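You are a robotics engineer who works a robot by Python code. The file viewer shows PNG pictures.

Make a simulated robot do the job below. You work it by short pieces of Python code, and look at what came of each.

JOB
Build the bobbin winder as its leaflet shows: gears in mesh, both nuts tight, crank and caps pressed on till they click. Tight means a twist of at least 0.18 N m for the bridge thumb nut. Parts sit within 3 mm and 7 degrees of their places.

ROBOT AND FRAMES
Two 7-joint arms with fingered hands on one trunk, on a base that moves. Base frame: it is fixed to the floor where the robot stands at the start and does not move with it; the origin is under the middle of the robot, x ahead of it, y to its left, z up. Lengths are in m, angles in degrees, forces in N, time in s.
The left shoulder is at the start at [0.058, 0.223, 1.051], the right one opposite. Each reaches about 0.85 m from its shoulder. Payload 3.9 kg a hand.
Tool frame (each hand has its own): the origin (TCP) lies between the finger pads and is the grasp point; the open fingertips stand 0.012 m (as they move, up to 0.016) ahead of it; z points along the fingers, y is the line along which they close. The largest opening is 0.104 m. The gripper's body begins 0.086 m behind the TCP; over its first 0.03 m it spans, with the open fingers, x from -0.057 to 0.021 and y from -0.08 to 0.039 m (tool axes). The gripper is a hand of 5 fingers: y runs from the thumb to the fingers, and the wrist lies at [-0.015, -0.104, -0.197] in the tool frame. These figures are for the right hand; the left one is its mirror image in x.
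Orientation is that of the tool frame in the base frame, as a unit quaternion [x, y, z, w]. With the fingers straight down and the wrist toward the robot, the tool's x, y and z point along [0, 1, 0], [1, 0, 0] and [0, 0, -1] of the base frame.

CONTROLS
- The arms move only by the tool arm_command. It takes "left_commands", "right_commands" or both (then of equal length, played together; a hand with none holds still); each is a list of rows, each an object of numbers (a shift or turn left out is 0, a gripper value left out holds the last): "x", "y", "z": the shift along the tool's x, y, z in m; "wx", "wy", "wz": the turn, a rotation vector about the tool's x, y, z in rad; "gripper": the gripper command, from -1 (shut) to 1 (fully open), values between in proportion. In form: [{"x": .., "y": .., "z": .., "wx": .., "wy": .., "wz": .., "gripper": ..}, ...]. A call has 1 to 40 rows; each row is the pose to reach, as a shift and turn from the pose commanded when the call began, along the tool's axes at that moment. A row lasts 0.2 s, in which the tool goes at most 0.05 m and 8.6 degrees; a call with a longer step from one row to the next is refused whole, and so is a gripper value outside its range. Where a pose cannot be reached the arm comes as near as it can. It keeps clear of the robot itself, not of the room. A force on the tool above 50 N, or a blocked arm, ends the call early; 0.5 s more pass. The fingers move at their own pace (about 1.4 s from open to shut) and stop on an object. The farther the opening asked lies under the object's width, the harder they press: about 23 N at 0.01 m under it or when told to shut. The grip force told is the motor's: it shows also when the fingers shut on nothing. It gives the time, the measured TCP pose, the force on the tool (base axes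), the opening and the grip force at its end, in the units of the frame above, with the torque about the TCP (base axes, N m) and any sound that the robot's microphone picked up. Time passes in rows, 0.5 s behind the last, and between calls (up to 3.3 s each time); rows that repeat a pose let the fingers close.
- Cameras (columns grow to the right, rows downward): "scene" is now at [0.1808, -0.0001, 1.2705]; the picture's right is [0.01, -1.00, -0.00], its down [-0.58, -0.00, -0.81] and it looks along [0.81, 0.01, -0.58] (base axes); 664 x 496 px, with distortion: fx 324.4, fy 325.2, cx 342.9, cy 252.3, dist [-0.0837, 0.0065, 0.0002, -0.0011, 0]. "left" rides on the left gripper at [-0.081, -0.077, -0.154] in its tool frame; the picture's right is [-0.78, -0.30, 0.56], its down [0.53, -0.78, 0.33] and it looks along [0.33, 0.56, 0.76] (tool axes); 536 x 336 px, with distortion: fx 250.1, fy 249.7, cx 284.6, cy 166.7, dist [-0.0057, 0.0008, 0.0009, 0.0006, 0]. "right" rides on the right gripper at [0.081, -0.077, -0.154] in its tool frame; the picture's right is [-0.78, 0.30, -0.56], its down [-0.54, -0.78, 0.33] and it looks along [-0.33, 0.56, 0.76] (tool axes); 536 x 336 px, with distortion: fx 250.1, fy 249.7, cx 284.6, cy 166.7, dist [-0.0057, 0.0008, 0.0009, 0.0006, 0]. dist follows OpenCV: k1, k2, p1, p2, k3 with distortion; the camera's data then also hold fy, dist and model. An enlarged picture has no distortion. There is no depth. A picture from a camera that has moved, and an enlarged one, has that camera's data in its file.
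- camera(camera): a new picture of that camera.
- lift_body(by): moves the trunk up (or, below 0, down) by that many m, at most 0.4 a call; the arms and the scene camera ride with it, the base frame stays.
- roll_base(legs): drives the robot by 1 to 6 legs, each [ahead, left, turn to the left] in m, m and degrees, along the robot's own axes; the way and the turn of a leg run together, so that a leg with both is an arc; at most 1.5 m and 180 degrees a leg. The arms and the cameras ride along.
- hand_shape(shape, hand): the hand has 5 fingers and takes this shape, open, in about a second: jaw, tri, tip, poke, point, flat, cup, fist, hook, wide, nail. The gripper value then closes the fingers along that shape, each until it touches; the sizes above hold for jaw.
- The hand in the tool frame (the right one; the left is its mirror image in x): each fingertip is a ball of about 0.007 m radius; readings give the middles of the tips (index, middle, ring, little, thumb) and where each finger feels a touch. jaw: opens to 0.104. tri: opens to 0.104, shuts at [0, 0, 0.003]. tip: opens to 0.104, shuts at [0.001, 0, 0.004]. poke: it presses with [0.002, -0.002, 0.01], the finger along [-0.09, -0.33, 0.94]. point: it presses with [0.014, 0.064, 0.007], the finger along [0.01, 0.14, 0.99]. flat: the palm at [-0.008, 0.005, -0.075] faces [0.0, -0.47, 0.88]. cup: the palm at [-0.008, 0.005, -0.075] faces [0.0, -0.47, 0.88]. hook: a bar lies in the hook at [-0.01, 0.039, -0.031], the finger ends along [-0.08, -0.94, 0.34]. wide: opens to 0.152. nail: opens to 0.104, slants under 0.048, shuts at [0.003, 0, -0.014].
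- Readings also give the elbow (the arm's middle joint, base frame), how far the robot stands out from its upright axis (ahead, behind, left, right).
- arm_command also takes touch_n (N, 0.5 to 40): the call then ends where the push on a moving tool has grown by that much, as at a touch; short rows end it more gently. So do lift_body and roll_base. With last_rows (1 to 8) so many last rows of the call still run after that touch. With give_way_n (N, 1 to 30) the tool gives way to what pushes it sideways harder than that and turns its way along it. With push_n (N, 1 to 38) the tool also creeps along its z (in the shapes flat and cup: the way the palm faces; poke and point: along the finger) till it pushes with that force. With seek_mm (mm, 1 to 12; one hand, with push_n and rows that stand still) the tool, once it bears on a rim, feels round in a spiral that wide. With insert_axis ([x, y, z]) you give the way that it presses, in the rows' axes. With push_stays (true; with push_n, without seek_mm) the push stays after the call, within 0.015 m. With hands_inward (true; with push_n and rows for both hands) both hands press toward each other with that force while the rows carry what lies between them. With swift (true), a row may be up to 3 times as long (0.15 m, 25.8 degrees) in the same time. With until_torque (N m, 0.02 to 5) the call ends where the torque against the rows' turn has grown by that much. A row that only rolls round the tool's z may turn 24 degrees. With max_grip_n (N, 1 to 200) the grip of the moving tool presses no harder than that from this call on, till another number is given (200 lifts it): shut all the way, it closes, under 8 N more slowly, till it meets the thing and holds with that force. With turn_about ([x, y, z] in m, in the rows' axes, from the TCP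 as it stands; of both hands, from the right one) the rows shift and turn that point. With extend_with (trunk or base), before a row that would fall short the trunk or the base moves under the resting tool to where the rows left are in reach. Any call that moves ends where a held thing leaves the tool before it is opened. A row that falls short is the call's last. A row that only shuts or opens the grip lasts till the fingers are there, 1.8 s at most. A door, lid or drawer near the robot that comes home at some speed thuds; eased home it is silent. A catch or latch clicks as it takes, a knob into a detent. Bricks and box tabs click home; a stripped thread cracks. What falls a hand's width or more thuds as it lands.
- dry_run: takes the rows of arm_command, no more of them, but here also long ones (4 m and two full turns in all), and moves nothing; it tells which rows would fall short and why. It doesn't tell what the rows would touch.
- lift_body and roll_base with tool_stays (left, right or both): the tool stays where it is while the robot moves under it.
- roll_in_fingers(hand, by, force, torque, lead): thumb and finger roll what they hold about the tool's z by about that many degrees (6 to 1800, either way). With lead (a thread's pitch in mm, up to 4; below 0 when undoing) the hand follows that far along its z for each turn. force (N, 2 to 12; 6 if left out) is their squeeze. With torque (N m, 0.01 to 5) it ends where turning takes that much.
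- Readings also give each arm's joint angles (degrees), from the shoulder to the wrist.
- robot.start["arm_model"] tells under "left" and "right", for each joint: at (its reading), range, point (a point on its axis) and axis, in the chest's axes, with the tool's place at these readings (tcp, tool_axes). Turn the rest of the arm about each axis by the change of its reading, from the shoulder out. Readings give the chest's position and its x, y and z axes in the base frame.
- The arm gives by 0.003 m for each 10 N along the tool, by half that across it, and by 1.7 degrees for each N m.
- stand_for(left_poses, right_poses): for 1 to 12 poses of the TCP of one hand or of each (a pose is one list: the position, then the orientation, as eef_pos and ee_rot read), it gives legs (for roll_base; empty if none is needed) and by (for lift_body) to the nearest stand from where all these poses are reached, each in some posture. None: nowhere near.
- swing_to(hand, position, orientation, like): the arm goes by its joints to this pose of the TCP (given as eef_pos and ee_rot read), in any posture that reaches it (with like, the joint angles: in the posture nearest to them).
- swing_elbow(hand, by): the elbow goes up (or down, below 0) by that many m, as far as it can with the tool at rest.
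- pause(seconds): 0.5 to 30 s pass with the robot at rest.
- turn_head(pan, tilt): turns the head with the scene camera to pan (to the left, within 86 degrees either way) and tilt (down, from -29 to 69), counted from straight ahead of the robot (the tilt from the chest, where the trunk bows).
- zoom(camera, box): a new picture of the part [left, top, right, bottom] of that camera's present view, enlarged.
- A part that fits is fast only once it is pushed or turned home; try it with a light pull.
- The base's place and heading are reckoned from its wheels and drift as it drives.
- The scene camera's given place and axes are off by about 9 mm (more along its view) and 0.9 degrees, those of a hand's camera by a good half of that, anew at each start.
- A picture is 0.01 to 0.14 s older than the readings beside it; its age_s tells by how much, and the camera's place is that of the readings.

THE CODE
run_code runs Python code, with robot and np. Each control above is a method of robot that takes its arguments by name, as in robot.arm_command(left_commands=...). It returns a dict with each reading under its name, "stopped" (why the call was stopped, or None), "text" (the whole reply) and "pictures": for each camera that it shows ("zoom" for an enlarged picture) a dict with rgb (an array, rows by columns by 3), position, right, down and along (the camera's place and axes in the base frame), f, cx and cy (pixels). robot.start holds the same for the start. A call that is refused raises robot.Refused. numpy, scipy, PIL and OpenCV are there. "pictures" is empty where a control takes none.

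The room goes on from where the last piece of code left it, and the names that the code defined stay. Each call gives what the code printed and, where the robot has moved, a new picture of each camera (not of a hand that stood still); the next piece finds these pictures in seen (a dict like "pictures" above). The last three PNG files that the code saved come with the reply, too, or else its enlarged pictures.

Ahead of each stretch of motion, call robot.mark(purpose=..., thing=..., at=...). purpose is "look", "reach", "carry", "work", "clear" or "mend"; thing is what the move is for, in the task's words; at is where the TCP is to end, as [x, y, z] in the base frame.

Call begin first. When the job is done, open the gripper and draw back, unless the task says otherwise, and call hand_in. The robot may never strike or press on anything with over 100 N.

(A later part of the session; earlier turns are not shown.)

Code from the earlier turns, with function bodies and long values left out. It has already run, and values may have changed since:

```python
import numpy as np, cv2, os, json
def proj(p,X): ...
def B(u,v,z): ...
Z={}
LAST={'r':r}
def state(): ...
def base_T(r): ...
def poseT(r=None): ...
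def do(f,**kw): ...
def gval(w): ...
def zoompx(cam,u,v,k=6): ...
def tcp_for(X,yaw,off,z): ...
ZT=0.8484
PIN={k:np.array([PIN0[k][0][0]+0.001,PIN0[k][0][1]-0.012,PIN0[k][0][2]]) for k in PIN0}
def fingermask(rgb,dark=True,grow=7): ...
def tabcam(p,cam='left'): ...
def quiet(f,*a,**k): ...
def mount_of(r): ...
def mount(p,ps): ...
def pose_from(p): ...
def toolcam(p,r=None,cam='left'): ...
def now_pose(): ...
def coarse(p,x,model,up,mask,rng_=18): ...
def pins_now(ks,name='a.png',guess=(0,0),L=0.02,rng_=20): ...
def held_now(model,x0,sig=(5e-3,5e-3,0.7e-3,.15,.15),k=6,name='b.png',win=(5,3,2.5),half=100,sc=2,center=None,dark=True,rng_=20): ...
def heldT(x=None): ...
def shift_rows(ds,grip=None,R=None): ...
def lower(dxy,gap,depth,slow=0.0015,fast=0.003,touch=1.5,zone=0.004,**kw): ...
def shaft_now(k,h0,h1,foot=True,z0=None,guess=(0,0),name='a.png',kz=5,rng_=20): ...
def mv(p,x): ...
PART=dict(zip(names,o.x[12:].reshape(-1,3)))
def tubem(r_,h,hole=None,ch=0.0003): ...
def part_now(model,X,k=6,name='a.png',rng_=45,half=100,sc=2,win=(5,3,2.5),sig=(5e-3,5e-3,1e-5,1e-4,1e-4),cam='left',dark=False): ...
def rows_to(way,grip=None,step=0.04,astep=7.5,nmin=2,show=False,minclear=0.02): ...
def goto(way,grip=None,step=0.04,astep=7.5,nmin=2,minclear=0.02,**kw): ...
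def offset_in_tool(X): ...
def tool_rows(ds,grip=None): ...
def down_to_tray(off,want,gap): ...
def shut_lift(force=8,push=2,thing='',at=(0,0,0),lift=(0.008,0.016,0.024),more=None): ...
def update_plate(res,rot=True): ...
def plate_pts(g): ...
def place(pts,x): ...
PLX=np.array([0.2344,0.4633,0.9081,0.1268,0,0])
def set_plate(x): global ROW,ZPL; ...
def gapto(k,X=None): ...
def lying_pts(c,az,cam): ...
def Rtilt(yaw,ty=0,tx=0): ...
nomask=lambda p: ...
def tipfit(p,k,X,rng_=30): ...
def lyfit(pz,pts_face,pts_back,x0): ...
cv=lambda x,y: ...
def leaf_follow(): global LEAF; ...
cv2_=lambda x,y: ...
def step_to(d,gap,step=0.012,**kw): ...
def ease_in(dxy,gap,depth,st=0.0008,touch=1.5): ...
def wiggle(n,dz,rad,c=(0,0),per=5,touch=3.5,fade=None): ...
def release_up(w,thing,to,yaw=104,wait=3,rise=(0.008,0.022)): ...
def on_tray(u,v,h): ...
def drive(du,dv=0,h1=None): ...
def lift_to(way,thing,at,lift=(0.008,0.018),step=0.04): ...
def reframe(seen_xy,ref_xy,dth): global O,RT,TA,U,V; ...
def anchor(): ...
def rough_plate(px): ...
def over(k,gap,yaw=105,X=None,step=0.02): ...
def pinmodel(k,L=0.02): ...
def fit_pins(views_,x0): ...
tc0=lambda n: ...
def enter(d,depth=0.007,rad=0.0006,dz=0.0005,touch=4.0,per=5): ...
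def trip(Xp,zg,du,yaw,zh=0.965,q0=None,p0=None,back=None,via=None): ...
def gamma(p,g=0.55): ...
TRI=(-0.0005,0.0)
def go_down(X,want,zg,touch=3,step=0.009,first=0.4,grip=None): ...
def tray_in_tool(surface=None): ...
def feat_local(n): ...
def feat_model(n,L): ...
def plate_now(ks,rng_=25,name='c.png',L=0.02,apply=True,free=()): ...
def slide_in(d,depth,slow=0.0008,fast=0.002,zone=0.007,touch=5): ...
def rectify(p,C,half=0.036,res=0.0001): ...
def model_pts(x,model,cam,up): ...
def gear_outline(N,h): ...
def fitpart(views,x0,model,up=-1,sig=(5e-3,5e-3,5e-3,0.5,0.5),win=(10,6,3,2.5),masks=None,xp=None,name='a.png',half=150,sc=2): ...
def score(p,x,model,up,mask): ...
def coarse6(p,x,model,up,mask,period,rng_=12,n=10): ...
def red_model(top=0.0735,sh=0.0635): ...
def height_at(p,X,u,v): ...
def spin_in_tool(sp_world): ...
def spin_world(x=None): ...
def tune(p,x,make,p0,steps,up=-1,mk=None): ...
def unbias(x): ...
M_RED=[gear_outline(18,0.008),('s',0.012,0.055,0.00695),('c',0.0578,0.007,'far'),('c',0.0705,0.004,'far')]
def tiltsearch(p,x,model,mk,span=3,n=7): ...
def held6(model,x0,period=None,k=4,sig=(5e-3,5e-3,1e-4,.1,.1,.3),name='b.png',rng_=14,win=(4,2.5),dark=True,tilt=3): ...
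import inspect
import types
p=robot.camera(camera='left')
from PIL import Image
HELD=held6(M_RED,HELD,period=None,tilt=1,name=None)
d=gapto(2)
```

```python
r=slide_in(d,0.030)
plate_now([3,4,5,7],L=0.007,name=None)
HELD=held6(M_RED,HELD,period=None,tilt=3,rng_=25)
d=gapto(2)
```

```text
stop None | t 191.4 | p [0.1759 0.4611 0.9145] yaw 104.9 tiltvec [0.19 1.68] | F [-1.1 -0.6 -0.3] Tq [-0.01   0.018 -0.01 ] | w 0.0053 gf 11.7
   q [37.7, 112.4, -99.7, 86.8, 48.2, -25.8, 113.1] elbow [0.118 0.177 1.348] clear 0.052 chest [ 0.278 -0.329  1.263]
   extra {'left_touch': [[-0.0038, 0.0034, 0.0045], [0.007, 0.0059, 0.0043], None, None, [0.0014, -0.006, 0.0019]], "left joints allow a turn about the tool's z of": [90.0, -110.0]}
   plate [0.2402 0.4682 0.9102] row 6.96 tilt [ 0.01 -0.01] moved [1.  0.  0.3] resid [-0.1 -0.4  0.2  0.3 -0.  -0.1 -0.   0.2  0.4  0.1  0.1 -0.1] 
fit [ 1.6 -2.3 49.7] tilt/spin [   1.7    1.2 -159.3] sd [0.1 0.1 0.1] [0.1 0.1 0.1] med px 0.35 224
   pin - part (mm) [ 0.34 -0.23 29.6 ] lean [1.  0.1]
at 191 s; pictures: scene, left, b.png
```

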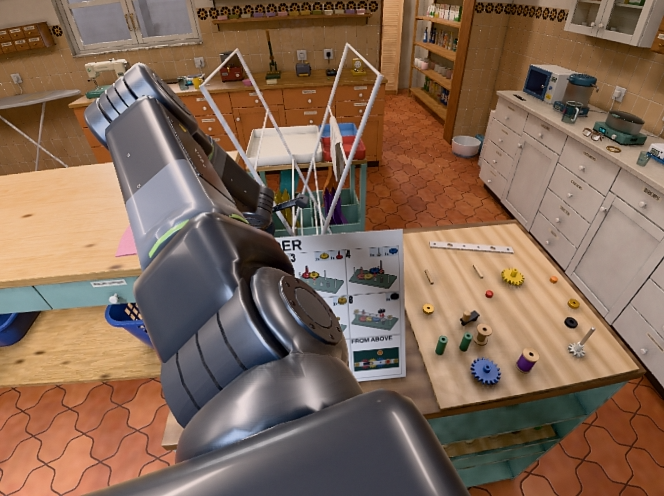

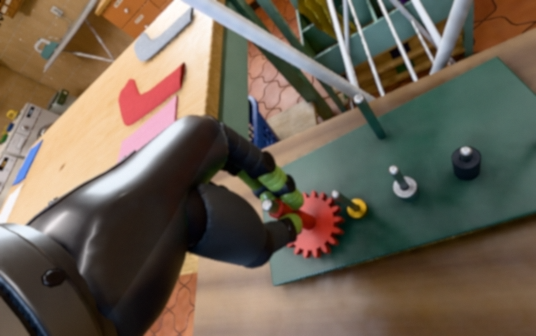

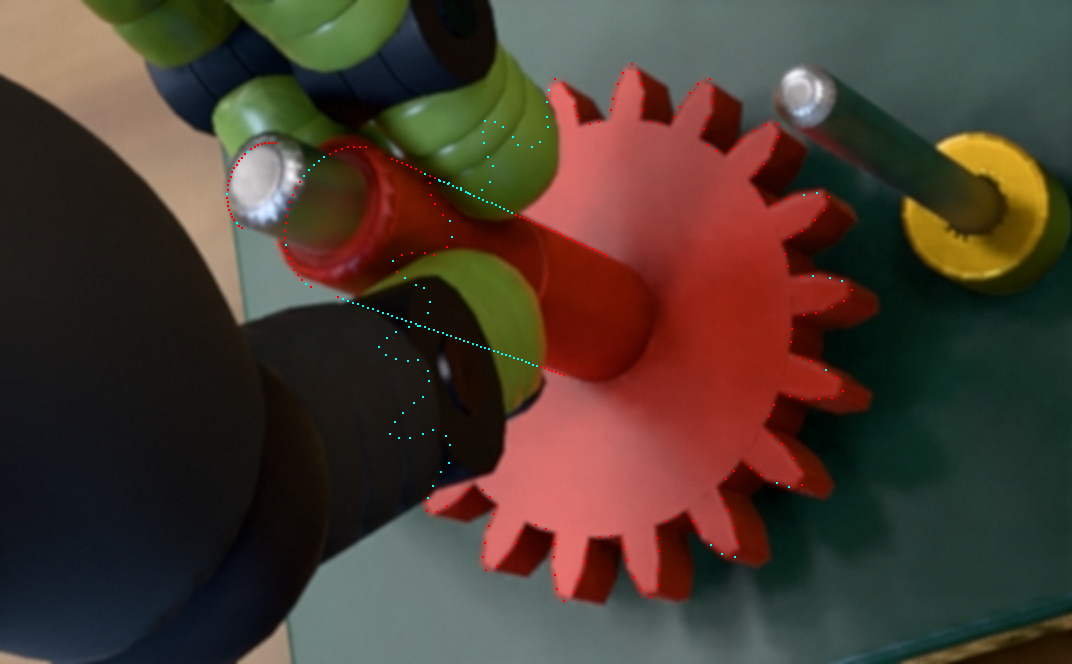

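```python
print({k:v for k,v in state().items() if 'tip' in k})
sp_red=spin_world()
r=release_up(0.032,'red gear',(0.19,0.46,0.975))
print({k:v for k,v in state().items() if 'tip' in k})
plate_now([3,4,5,6,7],L=0.007,name=None)
def gear_now(model,X,sp,period,k=4,name='b.png',rng_=14,sig=(5e-3,5e-3,2e-3,0.02,0.02,.3),n=10,cam='left',dark=True):
    v=tabcam(robot.camera(camera=cam)['pictures'][cam],cam);x0=np.r_[X,0,0,sp];uv=proj(v,model_pts(x0,model,v['position'],1)[0]);u,w=(uv.min(0)+uv.max(0))/2
    p=tabcam(zoompx(cam,u,w,k),cam);mk=fingermask(p['rgb'],dark);LAST['part']=p
    x0=coarse6(p,x0,model[:1],1,mk,period,rng_,n)
    return fitpart([p],x0,model,up=1,sig=sig,win=(4,2.5),half=None,sc=2,name=name,masks=[mk])
XR=gear_now(M_RED,np.r_[PIN[2][:2],0.8634],sp_red,2*np.pi/18)
print(np.degrees(sp_red),XR[:3]-PIN[2],np.degrees(XR[5]-PLX[3])%20)
for du in (0.38,0.44,0.5):
    for yaw in (85,95,105): trip(PART['yellow'] if 'yellow' in PART else (0.812,0.304),0.885,du,yaw)
```

```text
{'left_fingertips': [[-0.0092, 0.005, 0.0042], [0.009, 0.0099, 0.0035], [0.0248, -0.0039, -0.0653], [0.0376, -0.006, -0.0702], [0.0002, -0.0107, 0.002]], 'right_fingertips': [[0.0062, 0.0579, 0.0028], [-0.011, 0.0587, 0.0036], [-0.0281, 0.0595, -0.0002], [-0.0428, 0.0581, -0.0185], [0.0002, -0.0588, 0.0025]]}
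   plan [ 31. 120. -88.  91.  65. -28.  97.] 0.051 6.3
stop None | t 194.4 | p [0.1858 0.4589 0.9745] yaw 104.1 tiltvec [0.06 0.15] | F [-0.4  0.1 -0.5] Tq [-0.031 -0.006 -0.01 ] | w 0.0321 gf 0.1
   q [30.2, 119.7, -88.8, 90.9, 64.8, -26.9, 97.4] elbow [0.113 0.163 1.389] clear 0.086 chest [ 0.279 -0.33   1.263]
   extra {"left joints allow a turn about the tool's z of": [110.0, -120.0]}
{'left_fingertips': [[-0.0091, 0.0214, 0.0041], [0.0093, 0.0224, 0.0034], [0.0251, -0.0067, -0.0554], [0.0362, -0.0075, -0.062], [0.0005, -0.0246, 0.0026]], 'right_fingertips': [[0.0062, 0.0579, 0.0028], [-0.011, 0.0587, 0.0036], [-0.0281, 0.0595, -0.0002], [-0.0428, 0.0581, -0.0185], [0.0002, -0.0588, 0.0025]]}
   plate [0.2394 0.4688 0.9099] row 6.93 tilt [ 0.02 -0.  ] moved [-0.8  0.6 -0.3] resid [ 0.2 -0.3  0.1  0.4 -0.   0.7 -0.1 -0.3 -0.2 -0.4  0.  -0.1  0.1 -0. ] 
fit [176.4 461.5 862.6] tilt/spin [ 0.2  0.2 -8.2] sd [0.3 0.2 0.6] [0.1 0.2 0.1] med px 0.21 338
-5.78562459569723 [-0.0004  0.0003 -0.0313] 4.9029638213377105
du 0.38 yaw 85 rows 14 q [ 30.  95. -70. 112.  34. -62. 117.] elbow [0.55 0.21 1.27] clear 0.119 margin 32 dq 5.1 back [ 30. 120. -88.  91.  64. -27.  98.]
du 0.38 yaw 95 rows 14 q [ 29.  92. -67. 111.  38. -70. 122.] elbow [0.56 0.22 1.26] clear 0.119 margin 33 dq 6.1 back [ 30. 120. -88.  91.  64. -27.  98.]
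du 0.38 yaw 105 rows 14 q [ 29.  89. -64. 109.  42. -77. 127.] elbow [0.57 0.22 1.25] clear 0.112 margin 35 dq 7.1 back [ 30. 120. -88.  91.  64. -27.  98.]
du 0.44 yaw 85 rows 13 q [ 33. 103. -82. 117.  28. -54. 124.] elbow [0.59 0.2  1.31] clear 0.158 margin 27 dq 5.6 back [ 30. 120. -88.  91.  64. -28.  98.]
du 0.44 yaw 95 rows 13 q [ 31. 101. -78. 116.  34. -62. 129.] elbow [0.6  0.21 1.3 ] clear 0.159 margin 28 dq 5.6 back [ 30. 120. -88.  91.  64. -28.  98.]
du 0.44 yaw 105 rows 13 q [ 30.  98. -74. 115.  40. -69. 133.] elbow [0.6  0.21 1.29] clear 0.159 margin 29 dq 6.4 back [ 30. 120. -88.  91.  64. -28.  98.]
du 0.50 yaw 85 rows 11 q [ 41. 110. -97. 119.  20. -48. 128.] elbow [0.61 0.18 1.33] clear 0.197 margin 25 dq 7.7 back [ 30. 120. -88.  91.  64. -28.  98.]
du 0.50 yaw 95 rows 11 q [ 36. 108. -91. 119.  27. -54. 133.] elbow [0.63 0.19 1.33] clear 0.203 margin 25 dq 7.3 back [ 30. 120. -88.  91.  64. -28.  98.]
du 0.50 yaw 105 rows 11 q [ 33. 106. -86. 118.  34. -61. 138.] elbow [0.64 0.2  1.32] clear 0.204 margin 26 dq 7.3 back [ 30. 120. -88.  91.  64. -28.  98.]
at 194 s; pictures: scene, left, b.png
```

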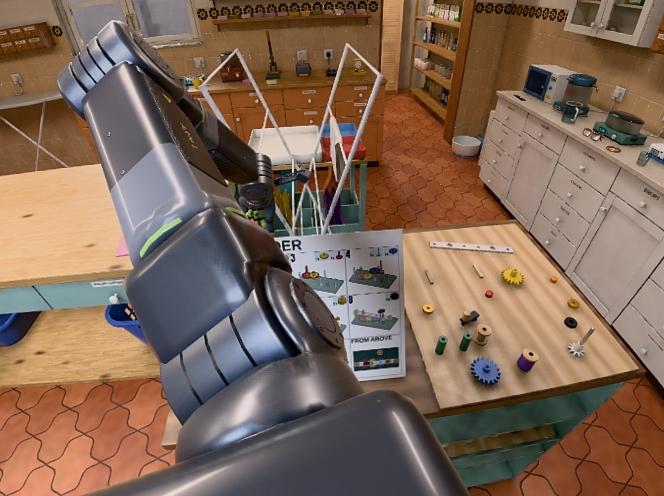

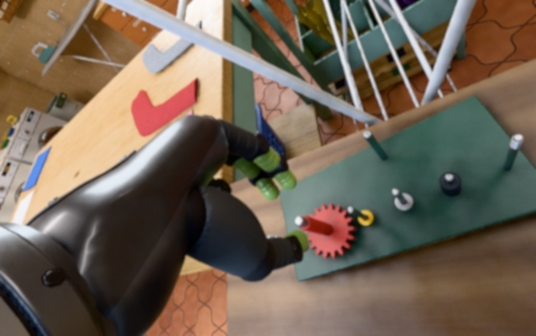

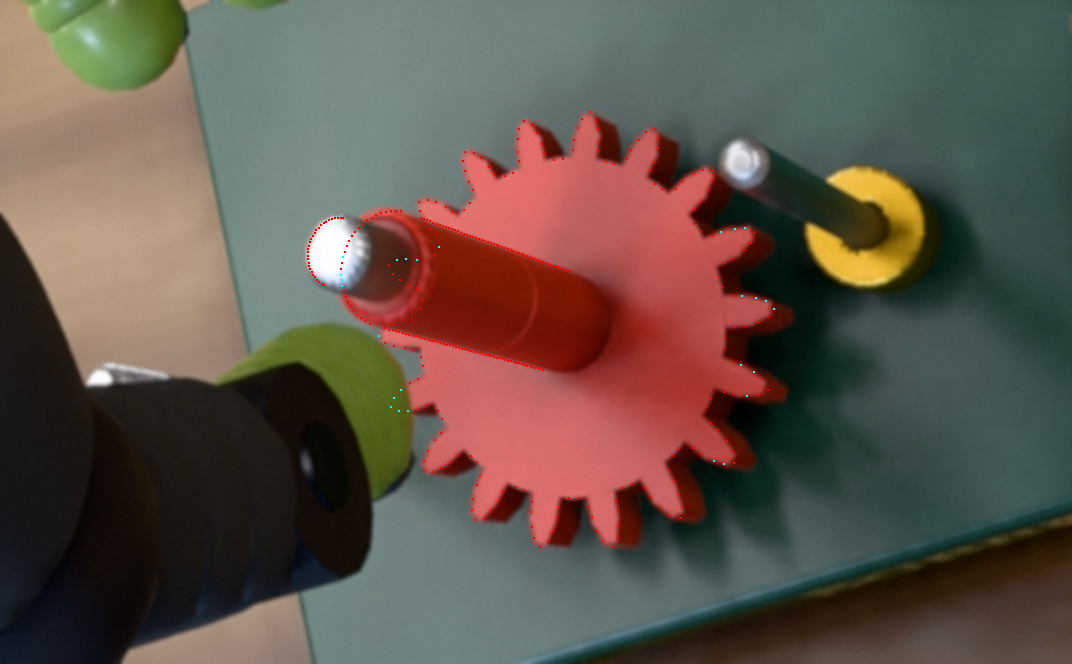

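```python
PH={'red':np.degrees(XR[5]-PLX[3])%20}
print(PART)
robot.mark(purpose='reach',thing='yellow gear',at=list(B(0.812,0.304,0.95)))
u,v,h=base_T(state());r=drive(0.44,-0.322-v,15.5)
v=tabcam(robot.camera(camera='scene')['pictures']['scene'],'scene')
uv=proj(v,np.array([0.812,0.304,0.865]))[0];print(uv)
p=zoompx('scene',*uv,k=6);Image.fromarray(p['rgb']).crop((182,120,482,380)).resize((900,780),Image.LANCZOS).save('a.png')
Image.fromarray(Z['yellowA']['rgb']).resize((1072,672),Image.LANCZOS).save('b.png')
```

```text
{'green1': array([0.5457, 0.1219, 0.9006]), 'green2': array([0.6003, 0.1227, 0.9006]), 'wood': array([0.6456, 0.1374, 0.8934]), 'blue': array([0.6208, 0.0596, 0.8788]), 'nut1': array([0.5561, 0.2346, 0.8646]), 'red': array([0.5668, 0.3013, 0.9219]), 'knob': array([0.6266, 0.1849, 0.8939]), 'purple': array([0.7093, 0.0607, 0.9004]), 'black': array([0.7555, 0.2216, 0.8774]), 'redcap': array([0.7295, 0.2658, 0.8574]), 'yellow': array([0.8116, 0.3038, 0.8889]), 'orange': array([0.93  , 0.2876, 0.8574]), 'nut2': array([0.923 , 0.1948, 0.8646]), 'disc2': array([0.8866, 0.1489, 0.8565]), 'white': array([0.8435, 0.0728, 0.9393]), 'brass1': array([0.5676, 0.4153, 0.8564]), 'bh1': array([0.656 , 0.476 , 0.8544]), 'bh2': array([0.7   , 0.4646, 0.8544]), 'bh3': array([0.7407, 0.4543, 0.8544]), 'bh4': array([0.7812, 0.4436, 0.8544]), 'bh5': array([0.822 , 0.4328, 0.8544]), 'bh6': array([0.8658, 0.4218, 0.8544]), 'disc1': array([0.53  , 0.4797, 0.8564])}
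stop None | t 197.7 | p [0.6223 0.4606 0.9743] yaw 104.9 tiltvec [0.06 0.15] | F [-0.7 -0.   0. ] Tq [-0.031 -0.006  0.   ] | w 0.0321 gf 0.1
   q [30.2, 119.7, -88.9, 90.8, 64.8, -26.9, 97.5] elbow [0.552 0.16  1.385] clear 0.153 chest [ 0.726 -0.328  1.263]
   base [ 0.76   -0.3177 16.1814] min clear 0.086
[348.9108 295.2812]
at 198 s; pictures: scene, right, left, a.png, b.png
```

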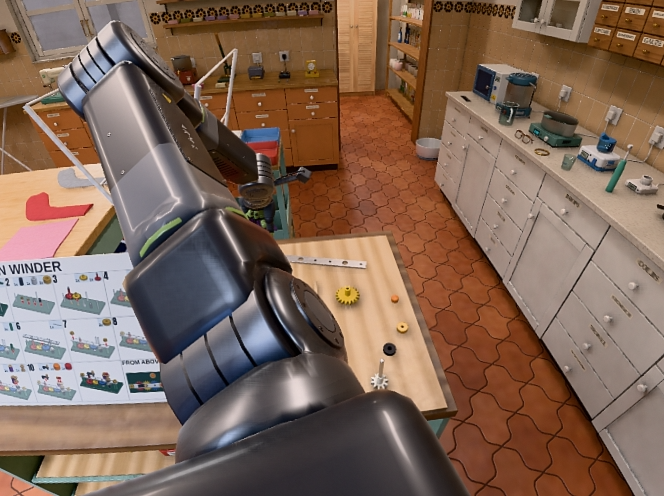

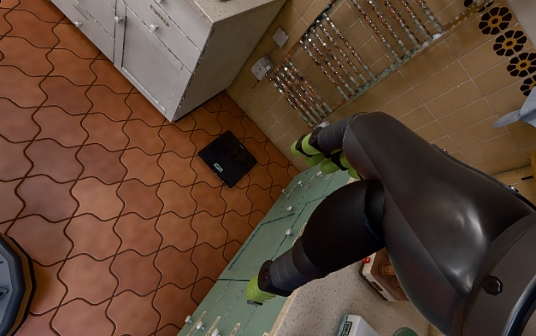

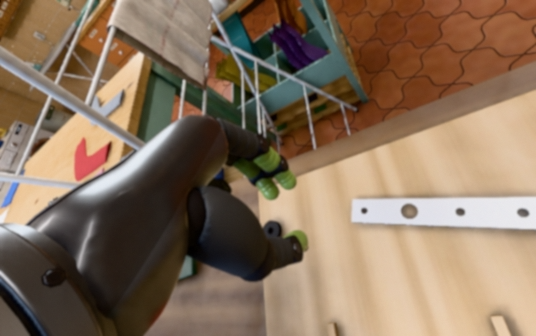

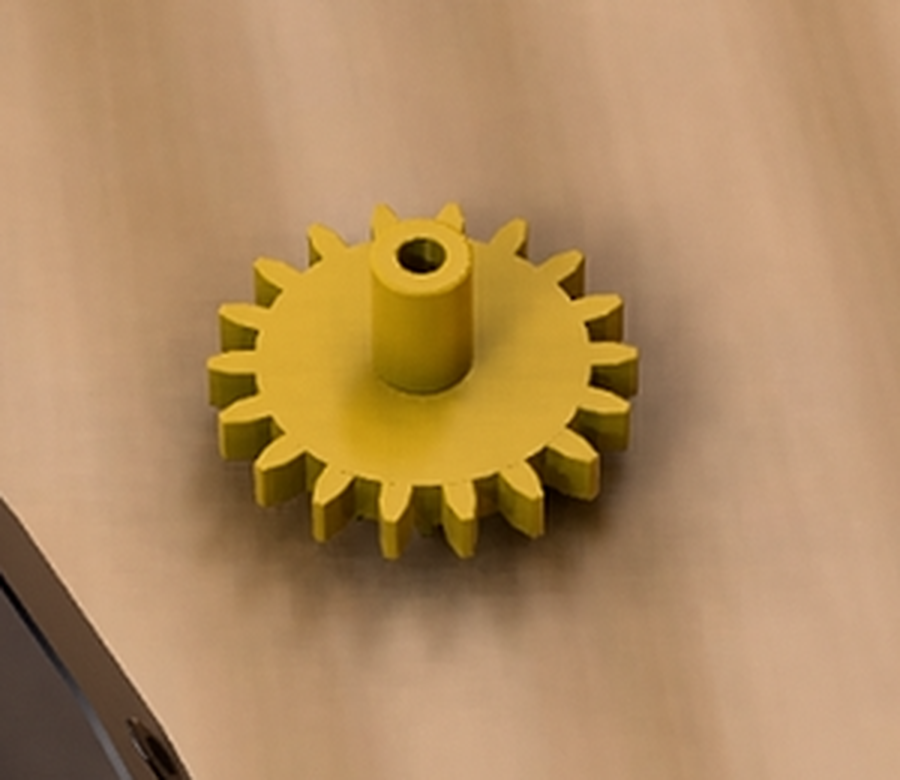

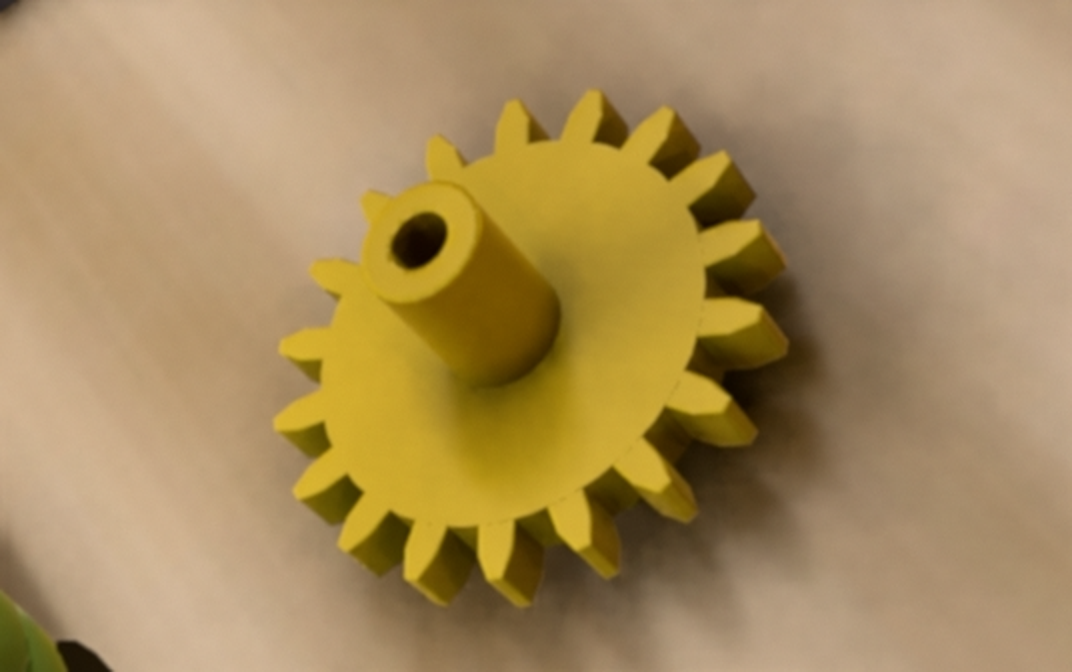

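```python
def comp_model(hw=0.0175,top=0.040,r_=0.007): return [gear_outline(18,hw),('s',hw+0.002,top-0.001,r_),('c',top,r_,'far'),('c',top,0.0034,'all')]
M_Y=comp_model()
ps=tabcam(p,'scene');mk=nomask(ps)
x0=coarse6(ps,np.r_[0.812,0.304,ZT,0,0,0.],M_Y[:1],1,mk,2*np.pi/18,25,10)
xs=fitpart([ps],x0,M_Y,up=1,sig=(.01,.01,1e-5,1e-4,1e-4,.3),win=(3,2),half=70,sc=6,name='b.png',masks=[mk])
def enh(p,uv,half=40,sc=12,g=0.5):
    u,v=np.round(uv).astype(int);a=p['rgb'][max(0,v-half//2):v+half//2,max(0,u-half):u+half].astype(float)
    a=(a/255)**g;lo,hi=np.percentile(a,1),np.percentile(a,97);a=np.clip((a-lo)/(hi-lo),0,1)
    return cv2.resize((a*255).astype(np.uint8),None,fx=sc,fy=sc,interpolation=cv2.INTER_CUBIC)
def avgzoom(cam,uv,k=6,n=6):
    pp=[zoompx(cam,*uv,k=k) for i in range(n)];q=dict(pp[0]);q['rgb']=np.mean([a['rgb'] for a in pp],0);return q
pa=tabcam(avgzoom('scene',uv),'scene')
az=np.arctan2(*(ps['position']-xs[:3])[1::-1]);print('camera azimuth',np.degrees(az),'elev',np.degrees(np.arctan2((ps['position']-xs[:3])[2],np.linalg.norm((ps['position']-xs[:3])[:2]))))
c=proj(pa,xs[:3]+0.018*np.array([np.cos(az),np.sin(az),0]))[0];im=enh(pa,c,44,12)
for a in range(-180,180,4):
    if abs((a-np.degrees(az)+180)%360-180)<50:
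        q=(proj(pa,xs[:3]+0.018*np.array([np.cos(np.radians(a)),np.sin(np.radians(a)),0]))[0]-(np.round(c)-[44,22])+0.5)*12
        cv2.circle(im,tuple(np.round(q).astype(int)),2,(255,0,0),-1)
        if a%12==0: cv2.putText(im,str(a),(int(q[0])-15,int(q[1])+60),0,0.5,(255,255,255))
Image.fromarray(im).save('a.png')
```

```text
fit [808.9 307.4 848.4] tilt/spin [ 0.  -0.  -4.9] sd [0.1 0.1 0. ] [0.  0.  0.2] med px 0.21 311
camera azimuth -96.11604301772297 elev 48.59704162238235
at 198 s; pictures: b.png, a.png
```

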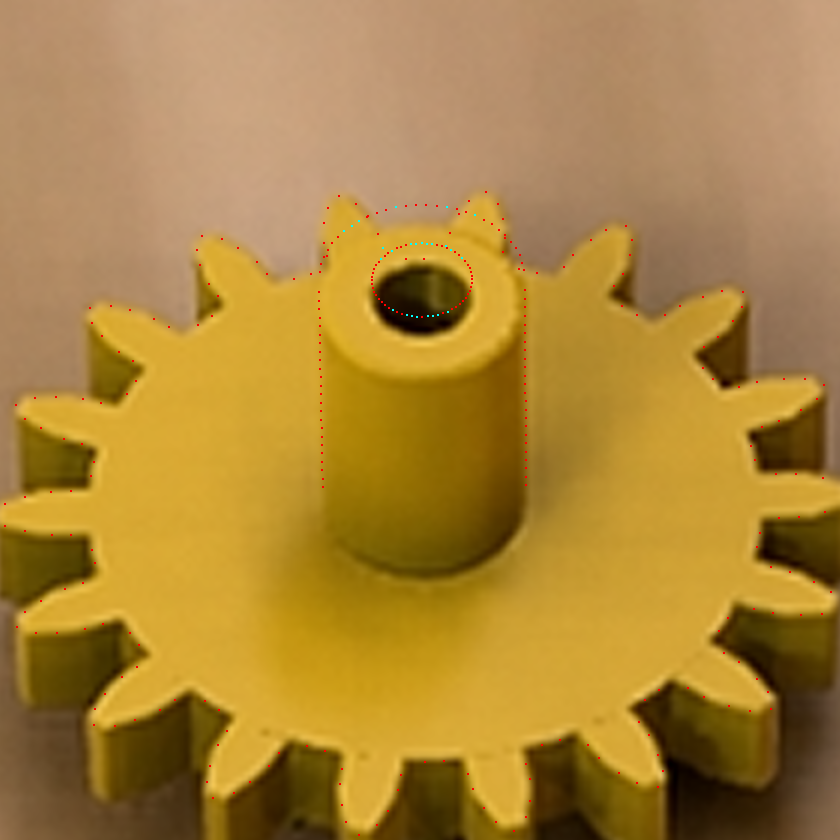

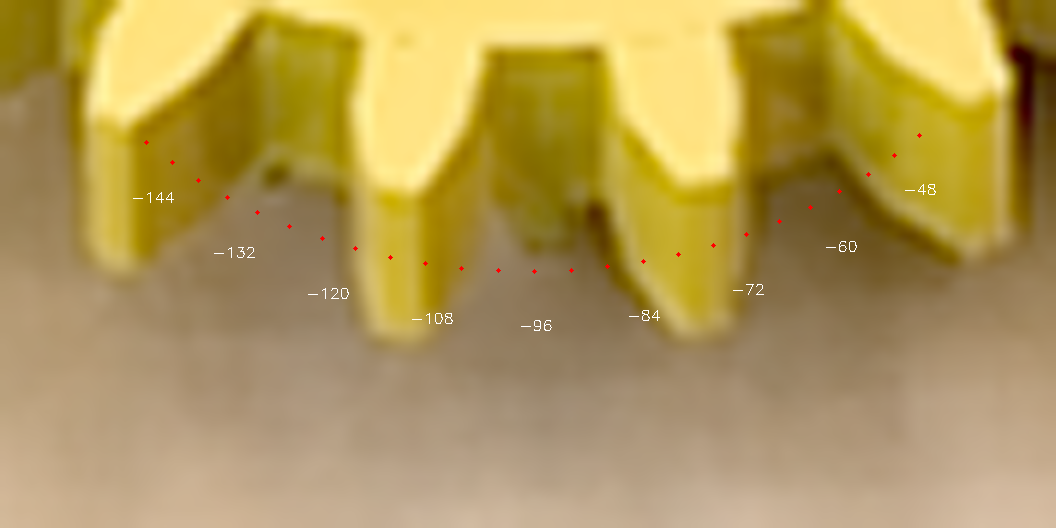

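```python
YS=xs[5]
r=goto([((0.74,0.36,0.965),96),(tcp_for((0.810,0.306,0),92,TRI,0.93),92)],grip=gval(0.032))
M_Y=comp_model(0.0185,0.0395)
X=on_tray(*proj(tabcam(robot.camera(camera='left')['pictures']['left']),np.array([0.811,0.305,ZT+0.0185]))[0],0.0185)
XY=gear_now(M_Y,X,YS,2*np.pi/18,rng_=40,n=6,sig=(5e-3,5e-3,4e-3,1e-3,1e-3,.3))
```

```text
plan: rows 9 q [ 35. 107. -77. 121.  38. -61. 121.] clear 0.156 max dq 6.1
stop None | t 200.7 | p [0.8086 0.3075 0.9318] yaw 91.9 tiltvec [-0.17  0.19] | F [ 0.4 -0.  -0.7] Tq [ 0.013  0.018 -0.02 ] | w 0.0321 gf 0.0
   q [35.0, 107.7, -76.7, 121.0, 37.7, -60.2, 120.9] elbow [0.576 0.192 1.332] clear 0.188 chest [ 0.726 -0.328  1.263]
   extra {"left joints allow a turn about the tool's z of": [360.0, -90.0]}
fit [809.5 308.7 846.3] tilt/spin [ 0.   0.  -5.1] sd [0.2 0.2 0.6] [0.1 0.1 0.1] med px 0.35 307
at 201 s; pictures: scene, left, b.png
```

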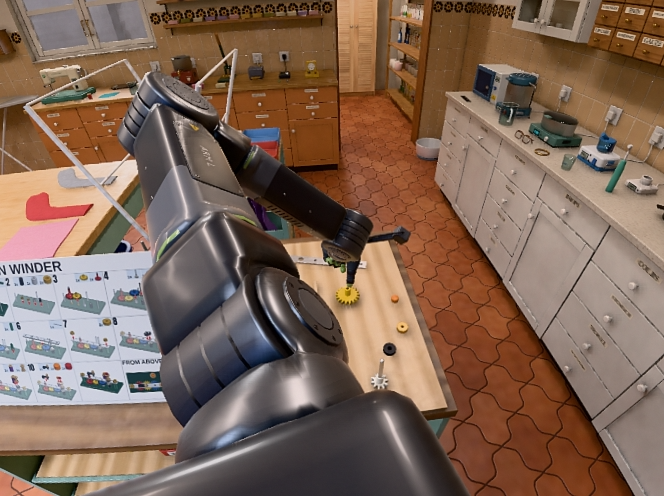

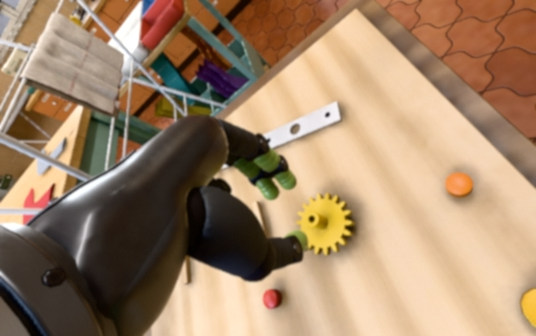

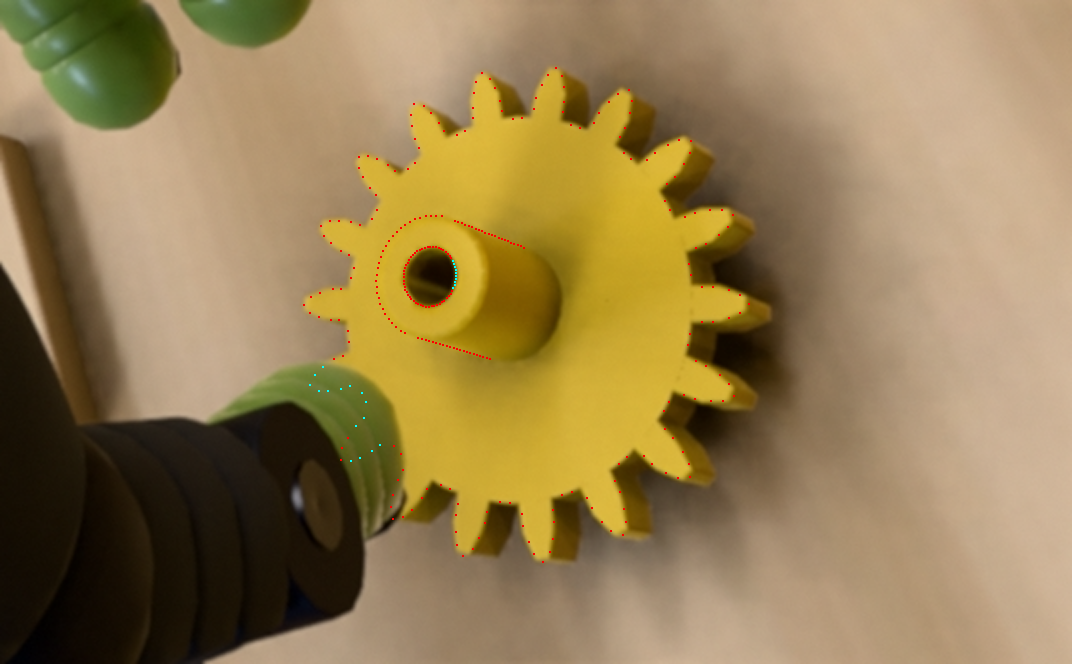

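```python
M_Y=[gear_outline(18,0.0175),('s',0.0195,0.0375,0.0068),('c',0.0385,0.0068,'far'),('c',0.0385,0.00335,'all')]
X=quiet(fitpart,[LAST['part']],np.r_[XY[:2],ZT-0.0007,0,0,XY[5]],M_Y,up=1,sig=(5e-3,5e-3,1e-5,1e-4,1e-4,.3),win=(6,4,2.5),name=None);print(X)
WANT=(0.0003,-0.001)
robot.mark(purpose='reach',thing='yellow gear',at=list(B(X[0],X[1],0.884)))
r=go_down(X[:3],WANT,0.884,touch=None)
ZS=[];zt=tray_in_tool()
off=offset_in_tool(X[:3]);print(off,zt)
H0=held6(M_Y,np.r_[off[:2],zt-0.0007,0,0,spin_in_tool(X[5])],period=None,tilt=0,rng_=20,sig=(5e-3,5e-3,2e-3,.02,.02,.3))
```

```text
[ 0.8097  0.3085  0.8477  0.      0.     -0.0885]
stop None | t 202.3 | p [0.8106 0.3085 0.8834] yaw 92.0 tiltvec [-0.14  0.08] | F [-0.4  0.   1. ] Tq [ 0.001 -0.022 -0.03 ] | w 0.0321 gf 0.0
   q [32.8, 101.3, -80.5, 116.0, 31.4, -58.6, 126.5] elbow [0.593 0.201 1.304] clear 0.171 chest [ 0.726 -0.328  1.263]
   extra {"left joints allow a turn about the tool's z of": [360.0, -90.0]}
[-0.0007 -0.0009  0.0371] 0.035690722494774785
fit [ 0.7 -0.1 35.9] tilt/spin [  -0.5    0.1 -173.1] sd [0.2 0.2 0.4] [0.2 0.2 0.1] med px 0.33 273
at 202 s; pictures: scene, left, b.png
```

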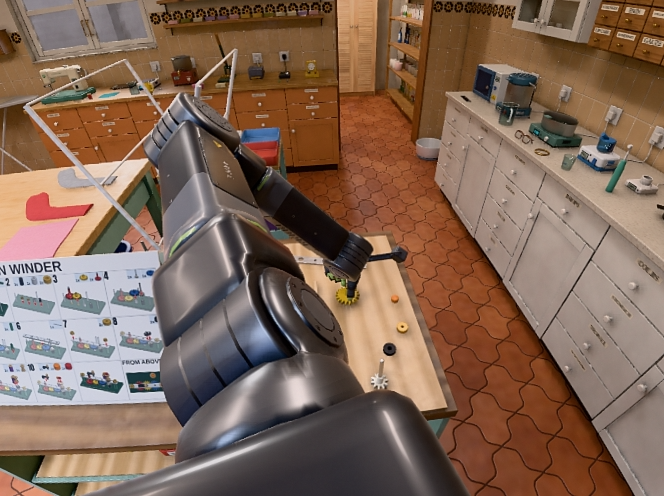

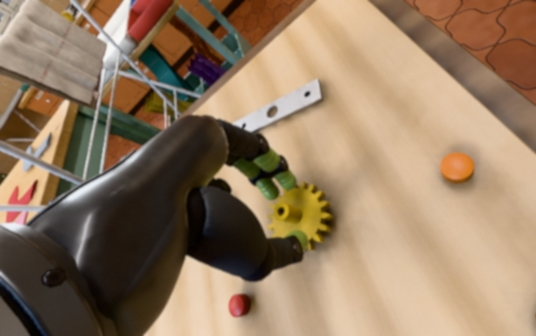

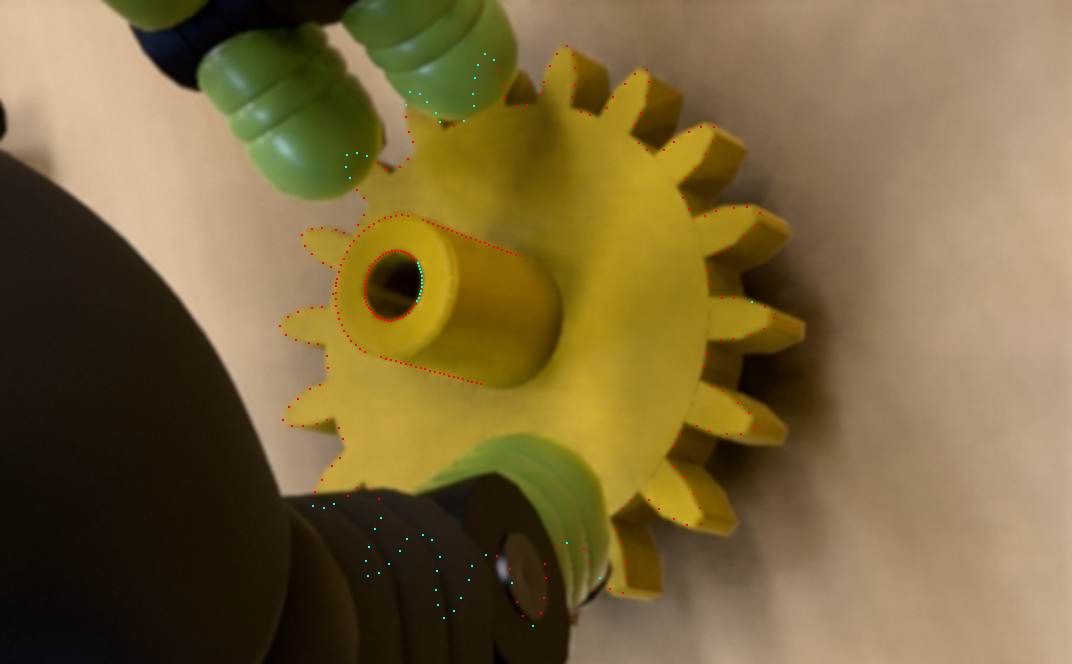

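```python
r=do('arm_command',left_commands=[{'gripper':-1}],max_grip_n=14)
H1=held6(M_Y,H0,period=None,tilt=3,rng_=25,sig=(5e-3,5e-3,1e-4,.1,.1,.3))
print(r['left_grip force'] if 'left_grip force' in r else [k for k in r])
```

```text
stop None | t 204.3 | p [0.8107 0.3083 0.8836] yaw 91.9 tiltvec [-0.14  0.08] | F [ 0.6  0.4 -0.5] Tq [ 0.027 -0.008 -0.01 ] | w 0.0065 gf 14.0
   q [32.8, 101.3, -80.5, 116.0, 31.4, -58.7, 126.4] elbow [0.593 0.201 1.304] clear 0.171 chest [ 0.726 -0.328  1.263]
   extra {'left_mean force': [-0.14, 0.06, 0.01], 'left_touch': [[-0.0029, 0.0016, 0.0031], [0.0057, 0.0061, 0.003], None, None, [0.0006, -0.005, 0.0016]], 'right_mean force': [0.27, -0.18, -0.02], "left joints allow a turn about the tool's z of": [360.0, -90.0]}
fit [-0.8 -1.1 35.9] tilt/spin [   0.2    0.9 -174.1] sd [0.2 0.2 0.1] [0.4 0.3 0.2] med px 0.99 172
['stopped', 'text', 'time', 'left_eef_pos', 'left_ee_rot', 'left_force', 'left_mean force', 'left_torque', 'left_gripper_width', 'left_gripper_force', 'left_shape', 'left_fingertips', 'left_touch', 'left_joint angles', 'left_elbow', 'right_eef_pos', 'right_ee_rot', 'right_force', 'right_mean force', 'right_torque', 'right_gripper_width', 'right_gripper_force', 'right_shape', 'right_fingertips', 'right_joint angles', 'right_elbow', "left joints allow a turn about the tool's z of", 'trunk travel left (down, up)', 'robot x, y, heading', 'stands out', 'chest position', 'chest axes', 'head pan, tilt', 'pictures']
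at 204 s; pictures: scene, left, b.png
```

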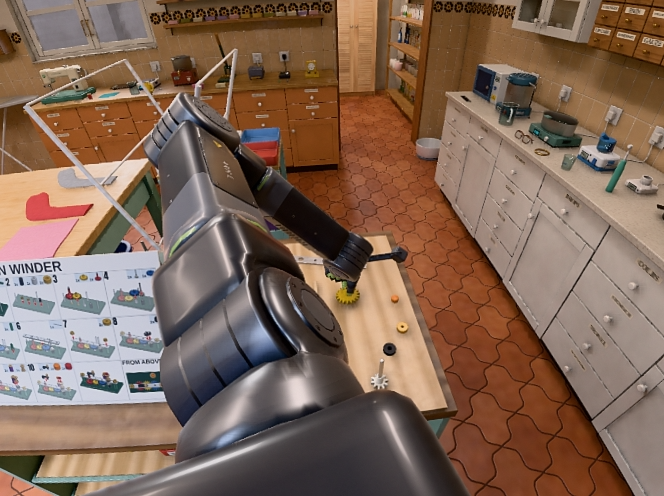

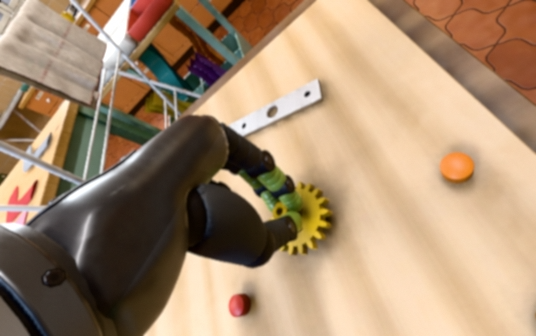

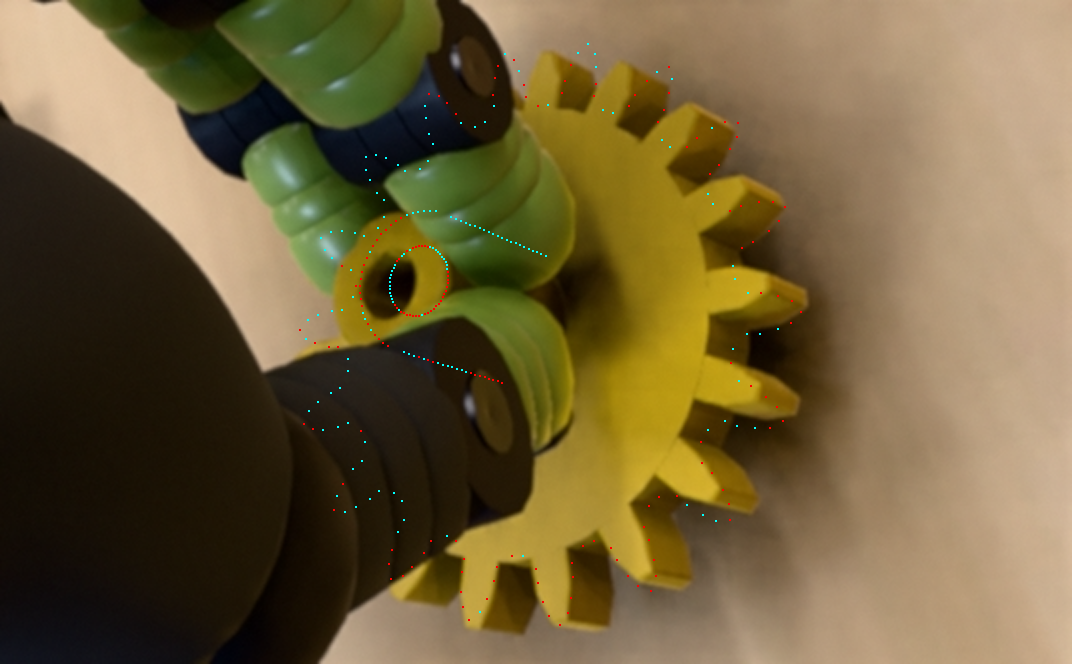

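```python
H1=held6(M_Y,H0,period=2*np.pi/18,tilt=3,rng_=16,sig=(5e-3,5e-3,1e-4,.1,.1,.3),name=None)
u,v,h=base_T(state())
r=lift_to([((0.78,0.335,0.965),94),((u-0.122,0.46,0.993),100)],'yellow gear',(PIN[3][0],PIN[3][1],0.90))
HELD=held6(M_Y,H1,period=2*np.pi/18*0.5,tilt=3,rng_=16,sig=(5e-3,5e-3,1e-4,.1,.1,.3))
```

```text
fit [ 0.7 -1.  35.9] tilt/spin [   1.8   -1.6 -179.6] sd [0.2 0.2 0.1] [0.3 0.3 0.2] med px 0.38 204
   plan [ 31. 122. -86.  92.  68. -26.  90.] 0.166 6.4
stop None | t 207.3 | p [0.6383 0.4594 0.9912] yaw 100.0 tiltvec [0.22 0.08] | F [ 0.4 -0.  -0.3] Tq [ 0.014 -0.004  0.01 ] | w 0.0047 gf 13.7
   q [29.8, 121.7, -86.0, 92.3, 68.1, -25.9, 90.4] elbow [0.553 0.154 1.399] clear 0.165 chest [ 0.726 -0.328  1.263]
   extra {'left_touch': [[-0.0034, 0.0015, 0.0017], [0.0068, 0.0061, 0.0051], None, None, [0.0022, -0.0053, 0.003]], "left joints allow a turn about the tool's z of": [110.0, -120.0]}
fit [-0.5 -1.4 35.9] tilt/spin [   3.3   -4.3 -182.1] sd [0.2 0.2 0.1] [0.3 0.3 0.2] med px 0.43 208
at 207 s; pictures: scene, left, b.png
```

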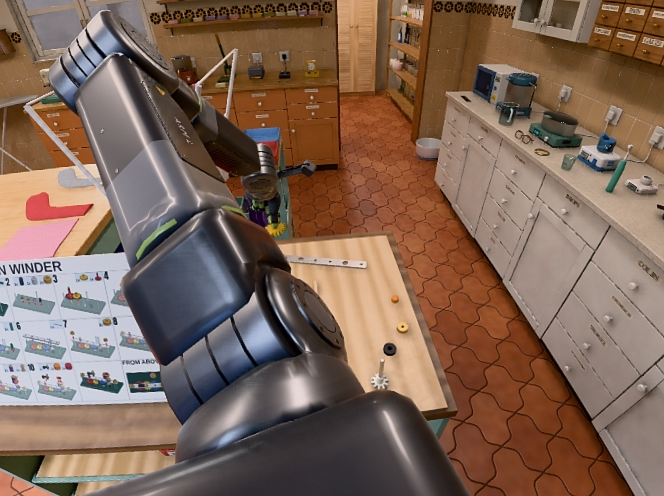

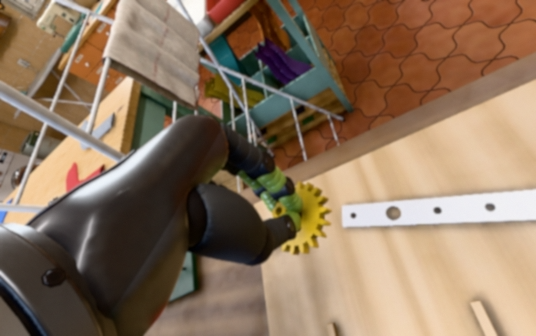

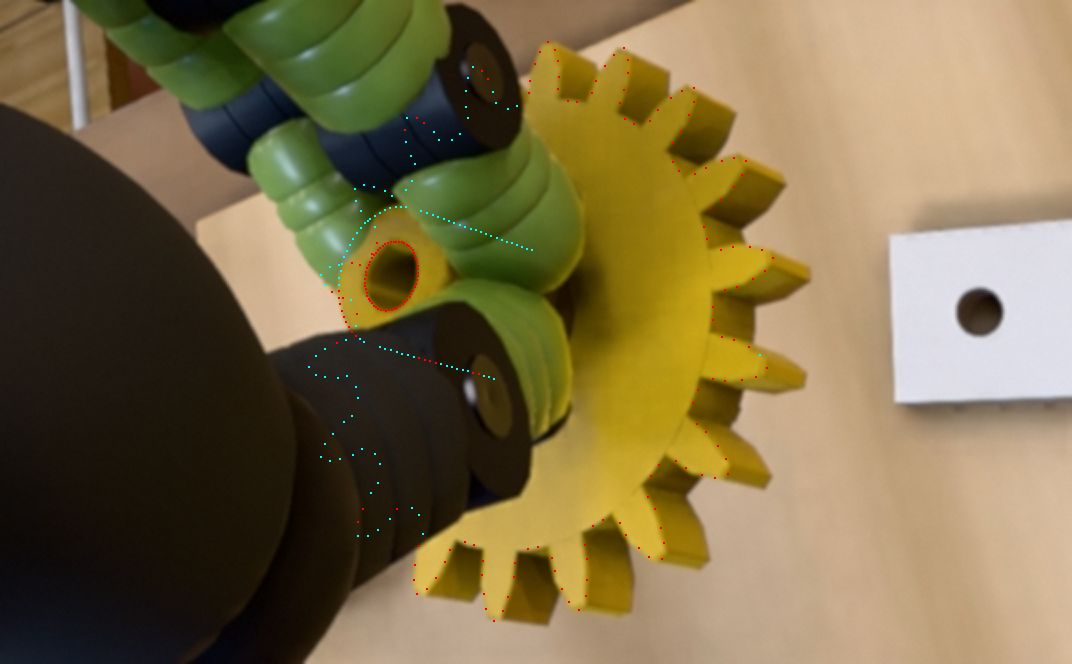

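```python
u,v,h=base_T(state());r=drive(PIN[3][0]+0.004-poseT()[0][0],-0.322-v,15.5)
HELD=held6(M_Y,HELD,period=2*np.pi/18*0.5,tilt=3,rng_=16,sig=(5e-3,5e-3,1e-4,.1,.1,.3))
vv=tabcam(robot.camera(camera='left')['pictures']['left'])
print({k:proj(vv,PIN[k])[0].round(0) for k in PIN})
Image.fromarray(vv['rgb']).resize((1072,672),Image.LANCZOS).save('now.png')
```

```text
stop None | t 210.8 | p [0.2369 0.4591 0.9921] yaw 99.7 tiltvec [ 0.25 -0.03] | F [-0.5 -0.2 -0.8] Tq [0.026 0.014 0.03 ] | w 0.0048 gf 14.3
   q [29.8, 121.7, -85.8, 92.5, 67.9, -26.1, 90.6] elbow [0.145 0.156 1.4  ] clear 0.096 chest [ 0.316 -0.327  1.264]
   extra {'left_touch': [[-0.0029, 0.0006, 0.0018], [0.0077, 0.0081, 0.0039], None, None, [0.0023, -0.0044, 0.0031]]}
   base [ 0.3467 -0.317  15.7814] min clear 0.092
fit [-0.4 -1.6 35.9] tilt/spin [   4.2   -4.7 -177.9] sd [0.2 0.2 0.1] [0.3 0.3 0.2] med px 0.44 199
{1: array([244., 254.]), 2: array([287., 242.]), 3: array([311., 225.]), 4: array([345., 208.]), 5: array([388., 193.]), 6: array([431., 160.]), 7: array([321., 158.])}
at 211 s; pictures: scene, right, left, b.png, now.png
```

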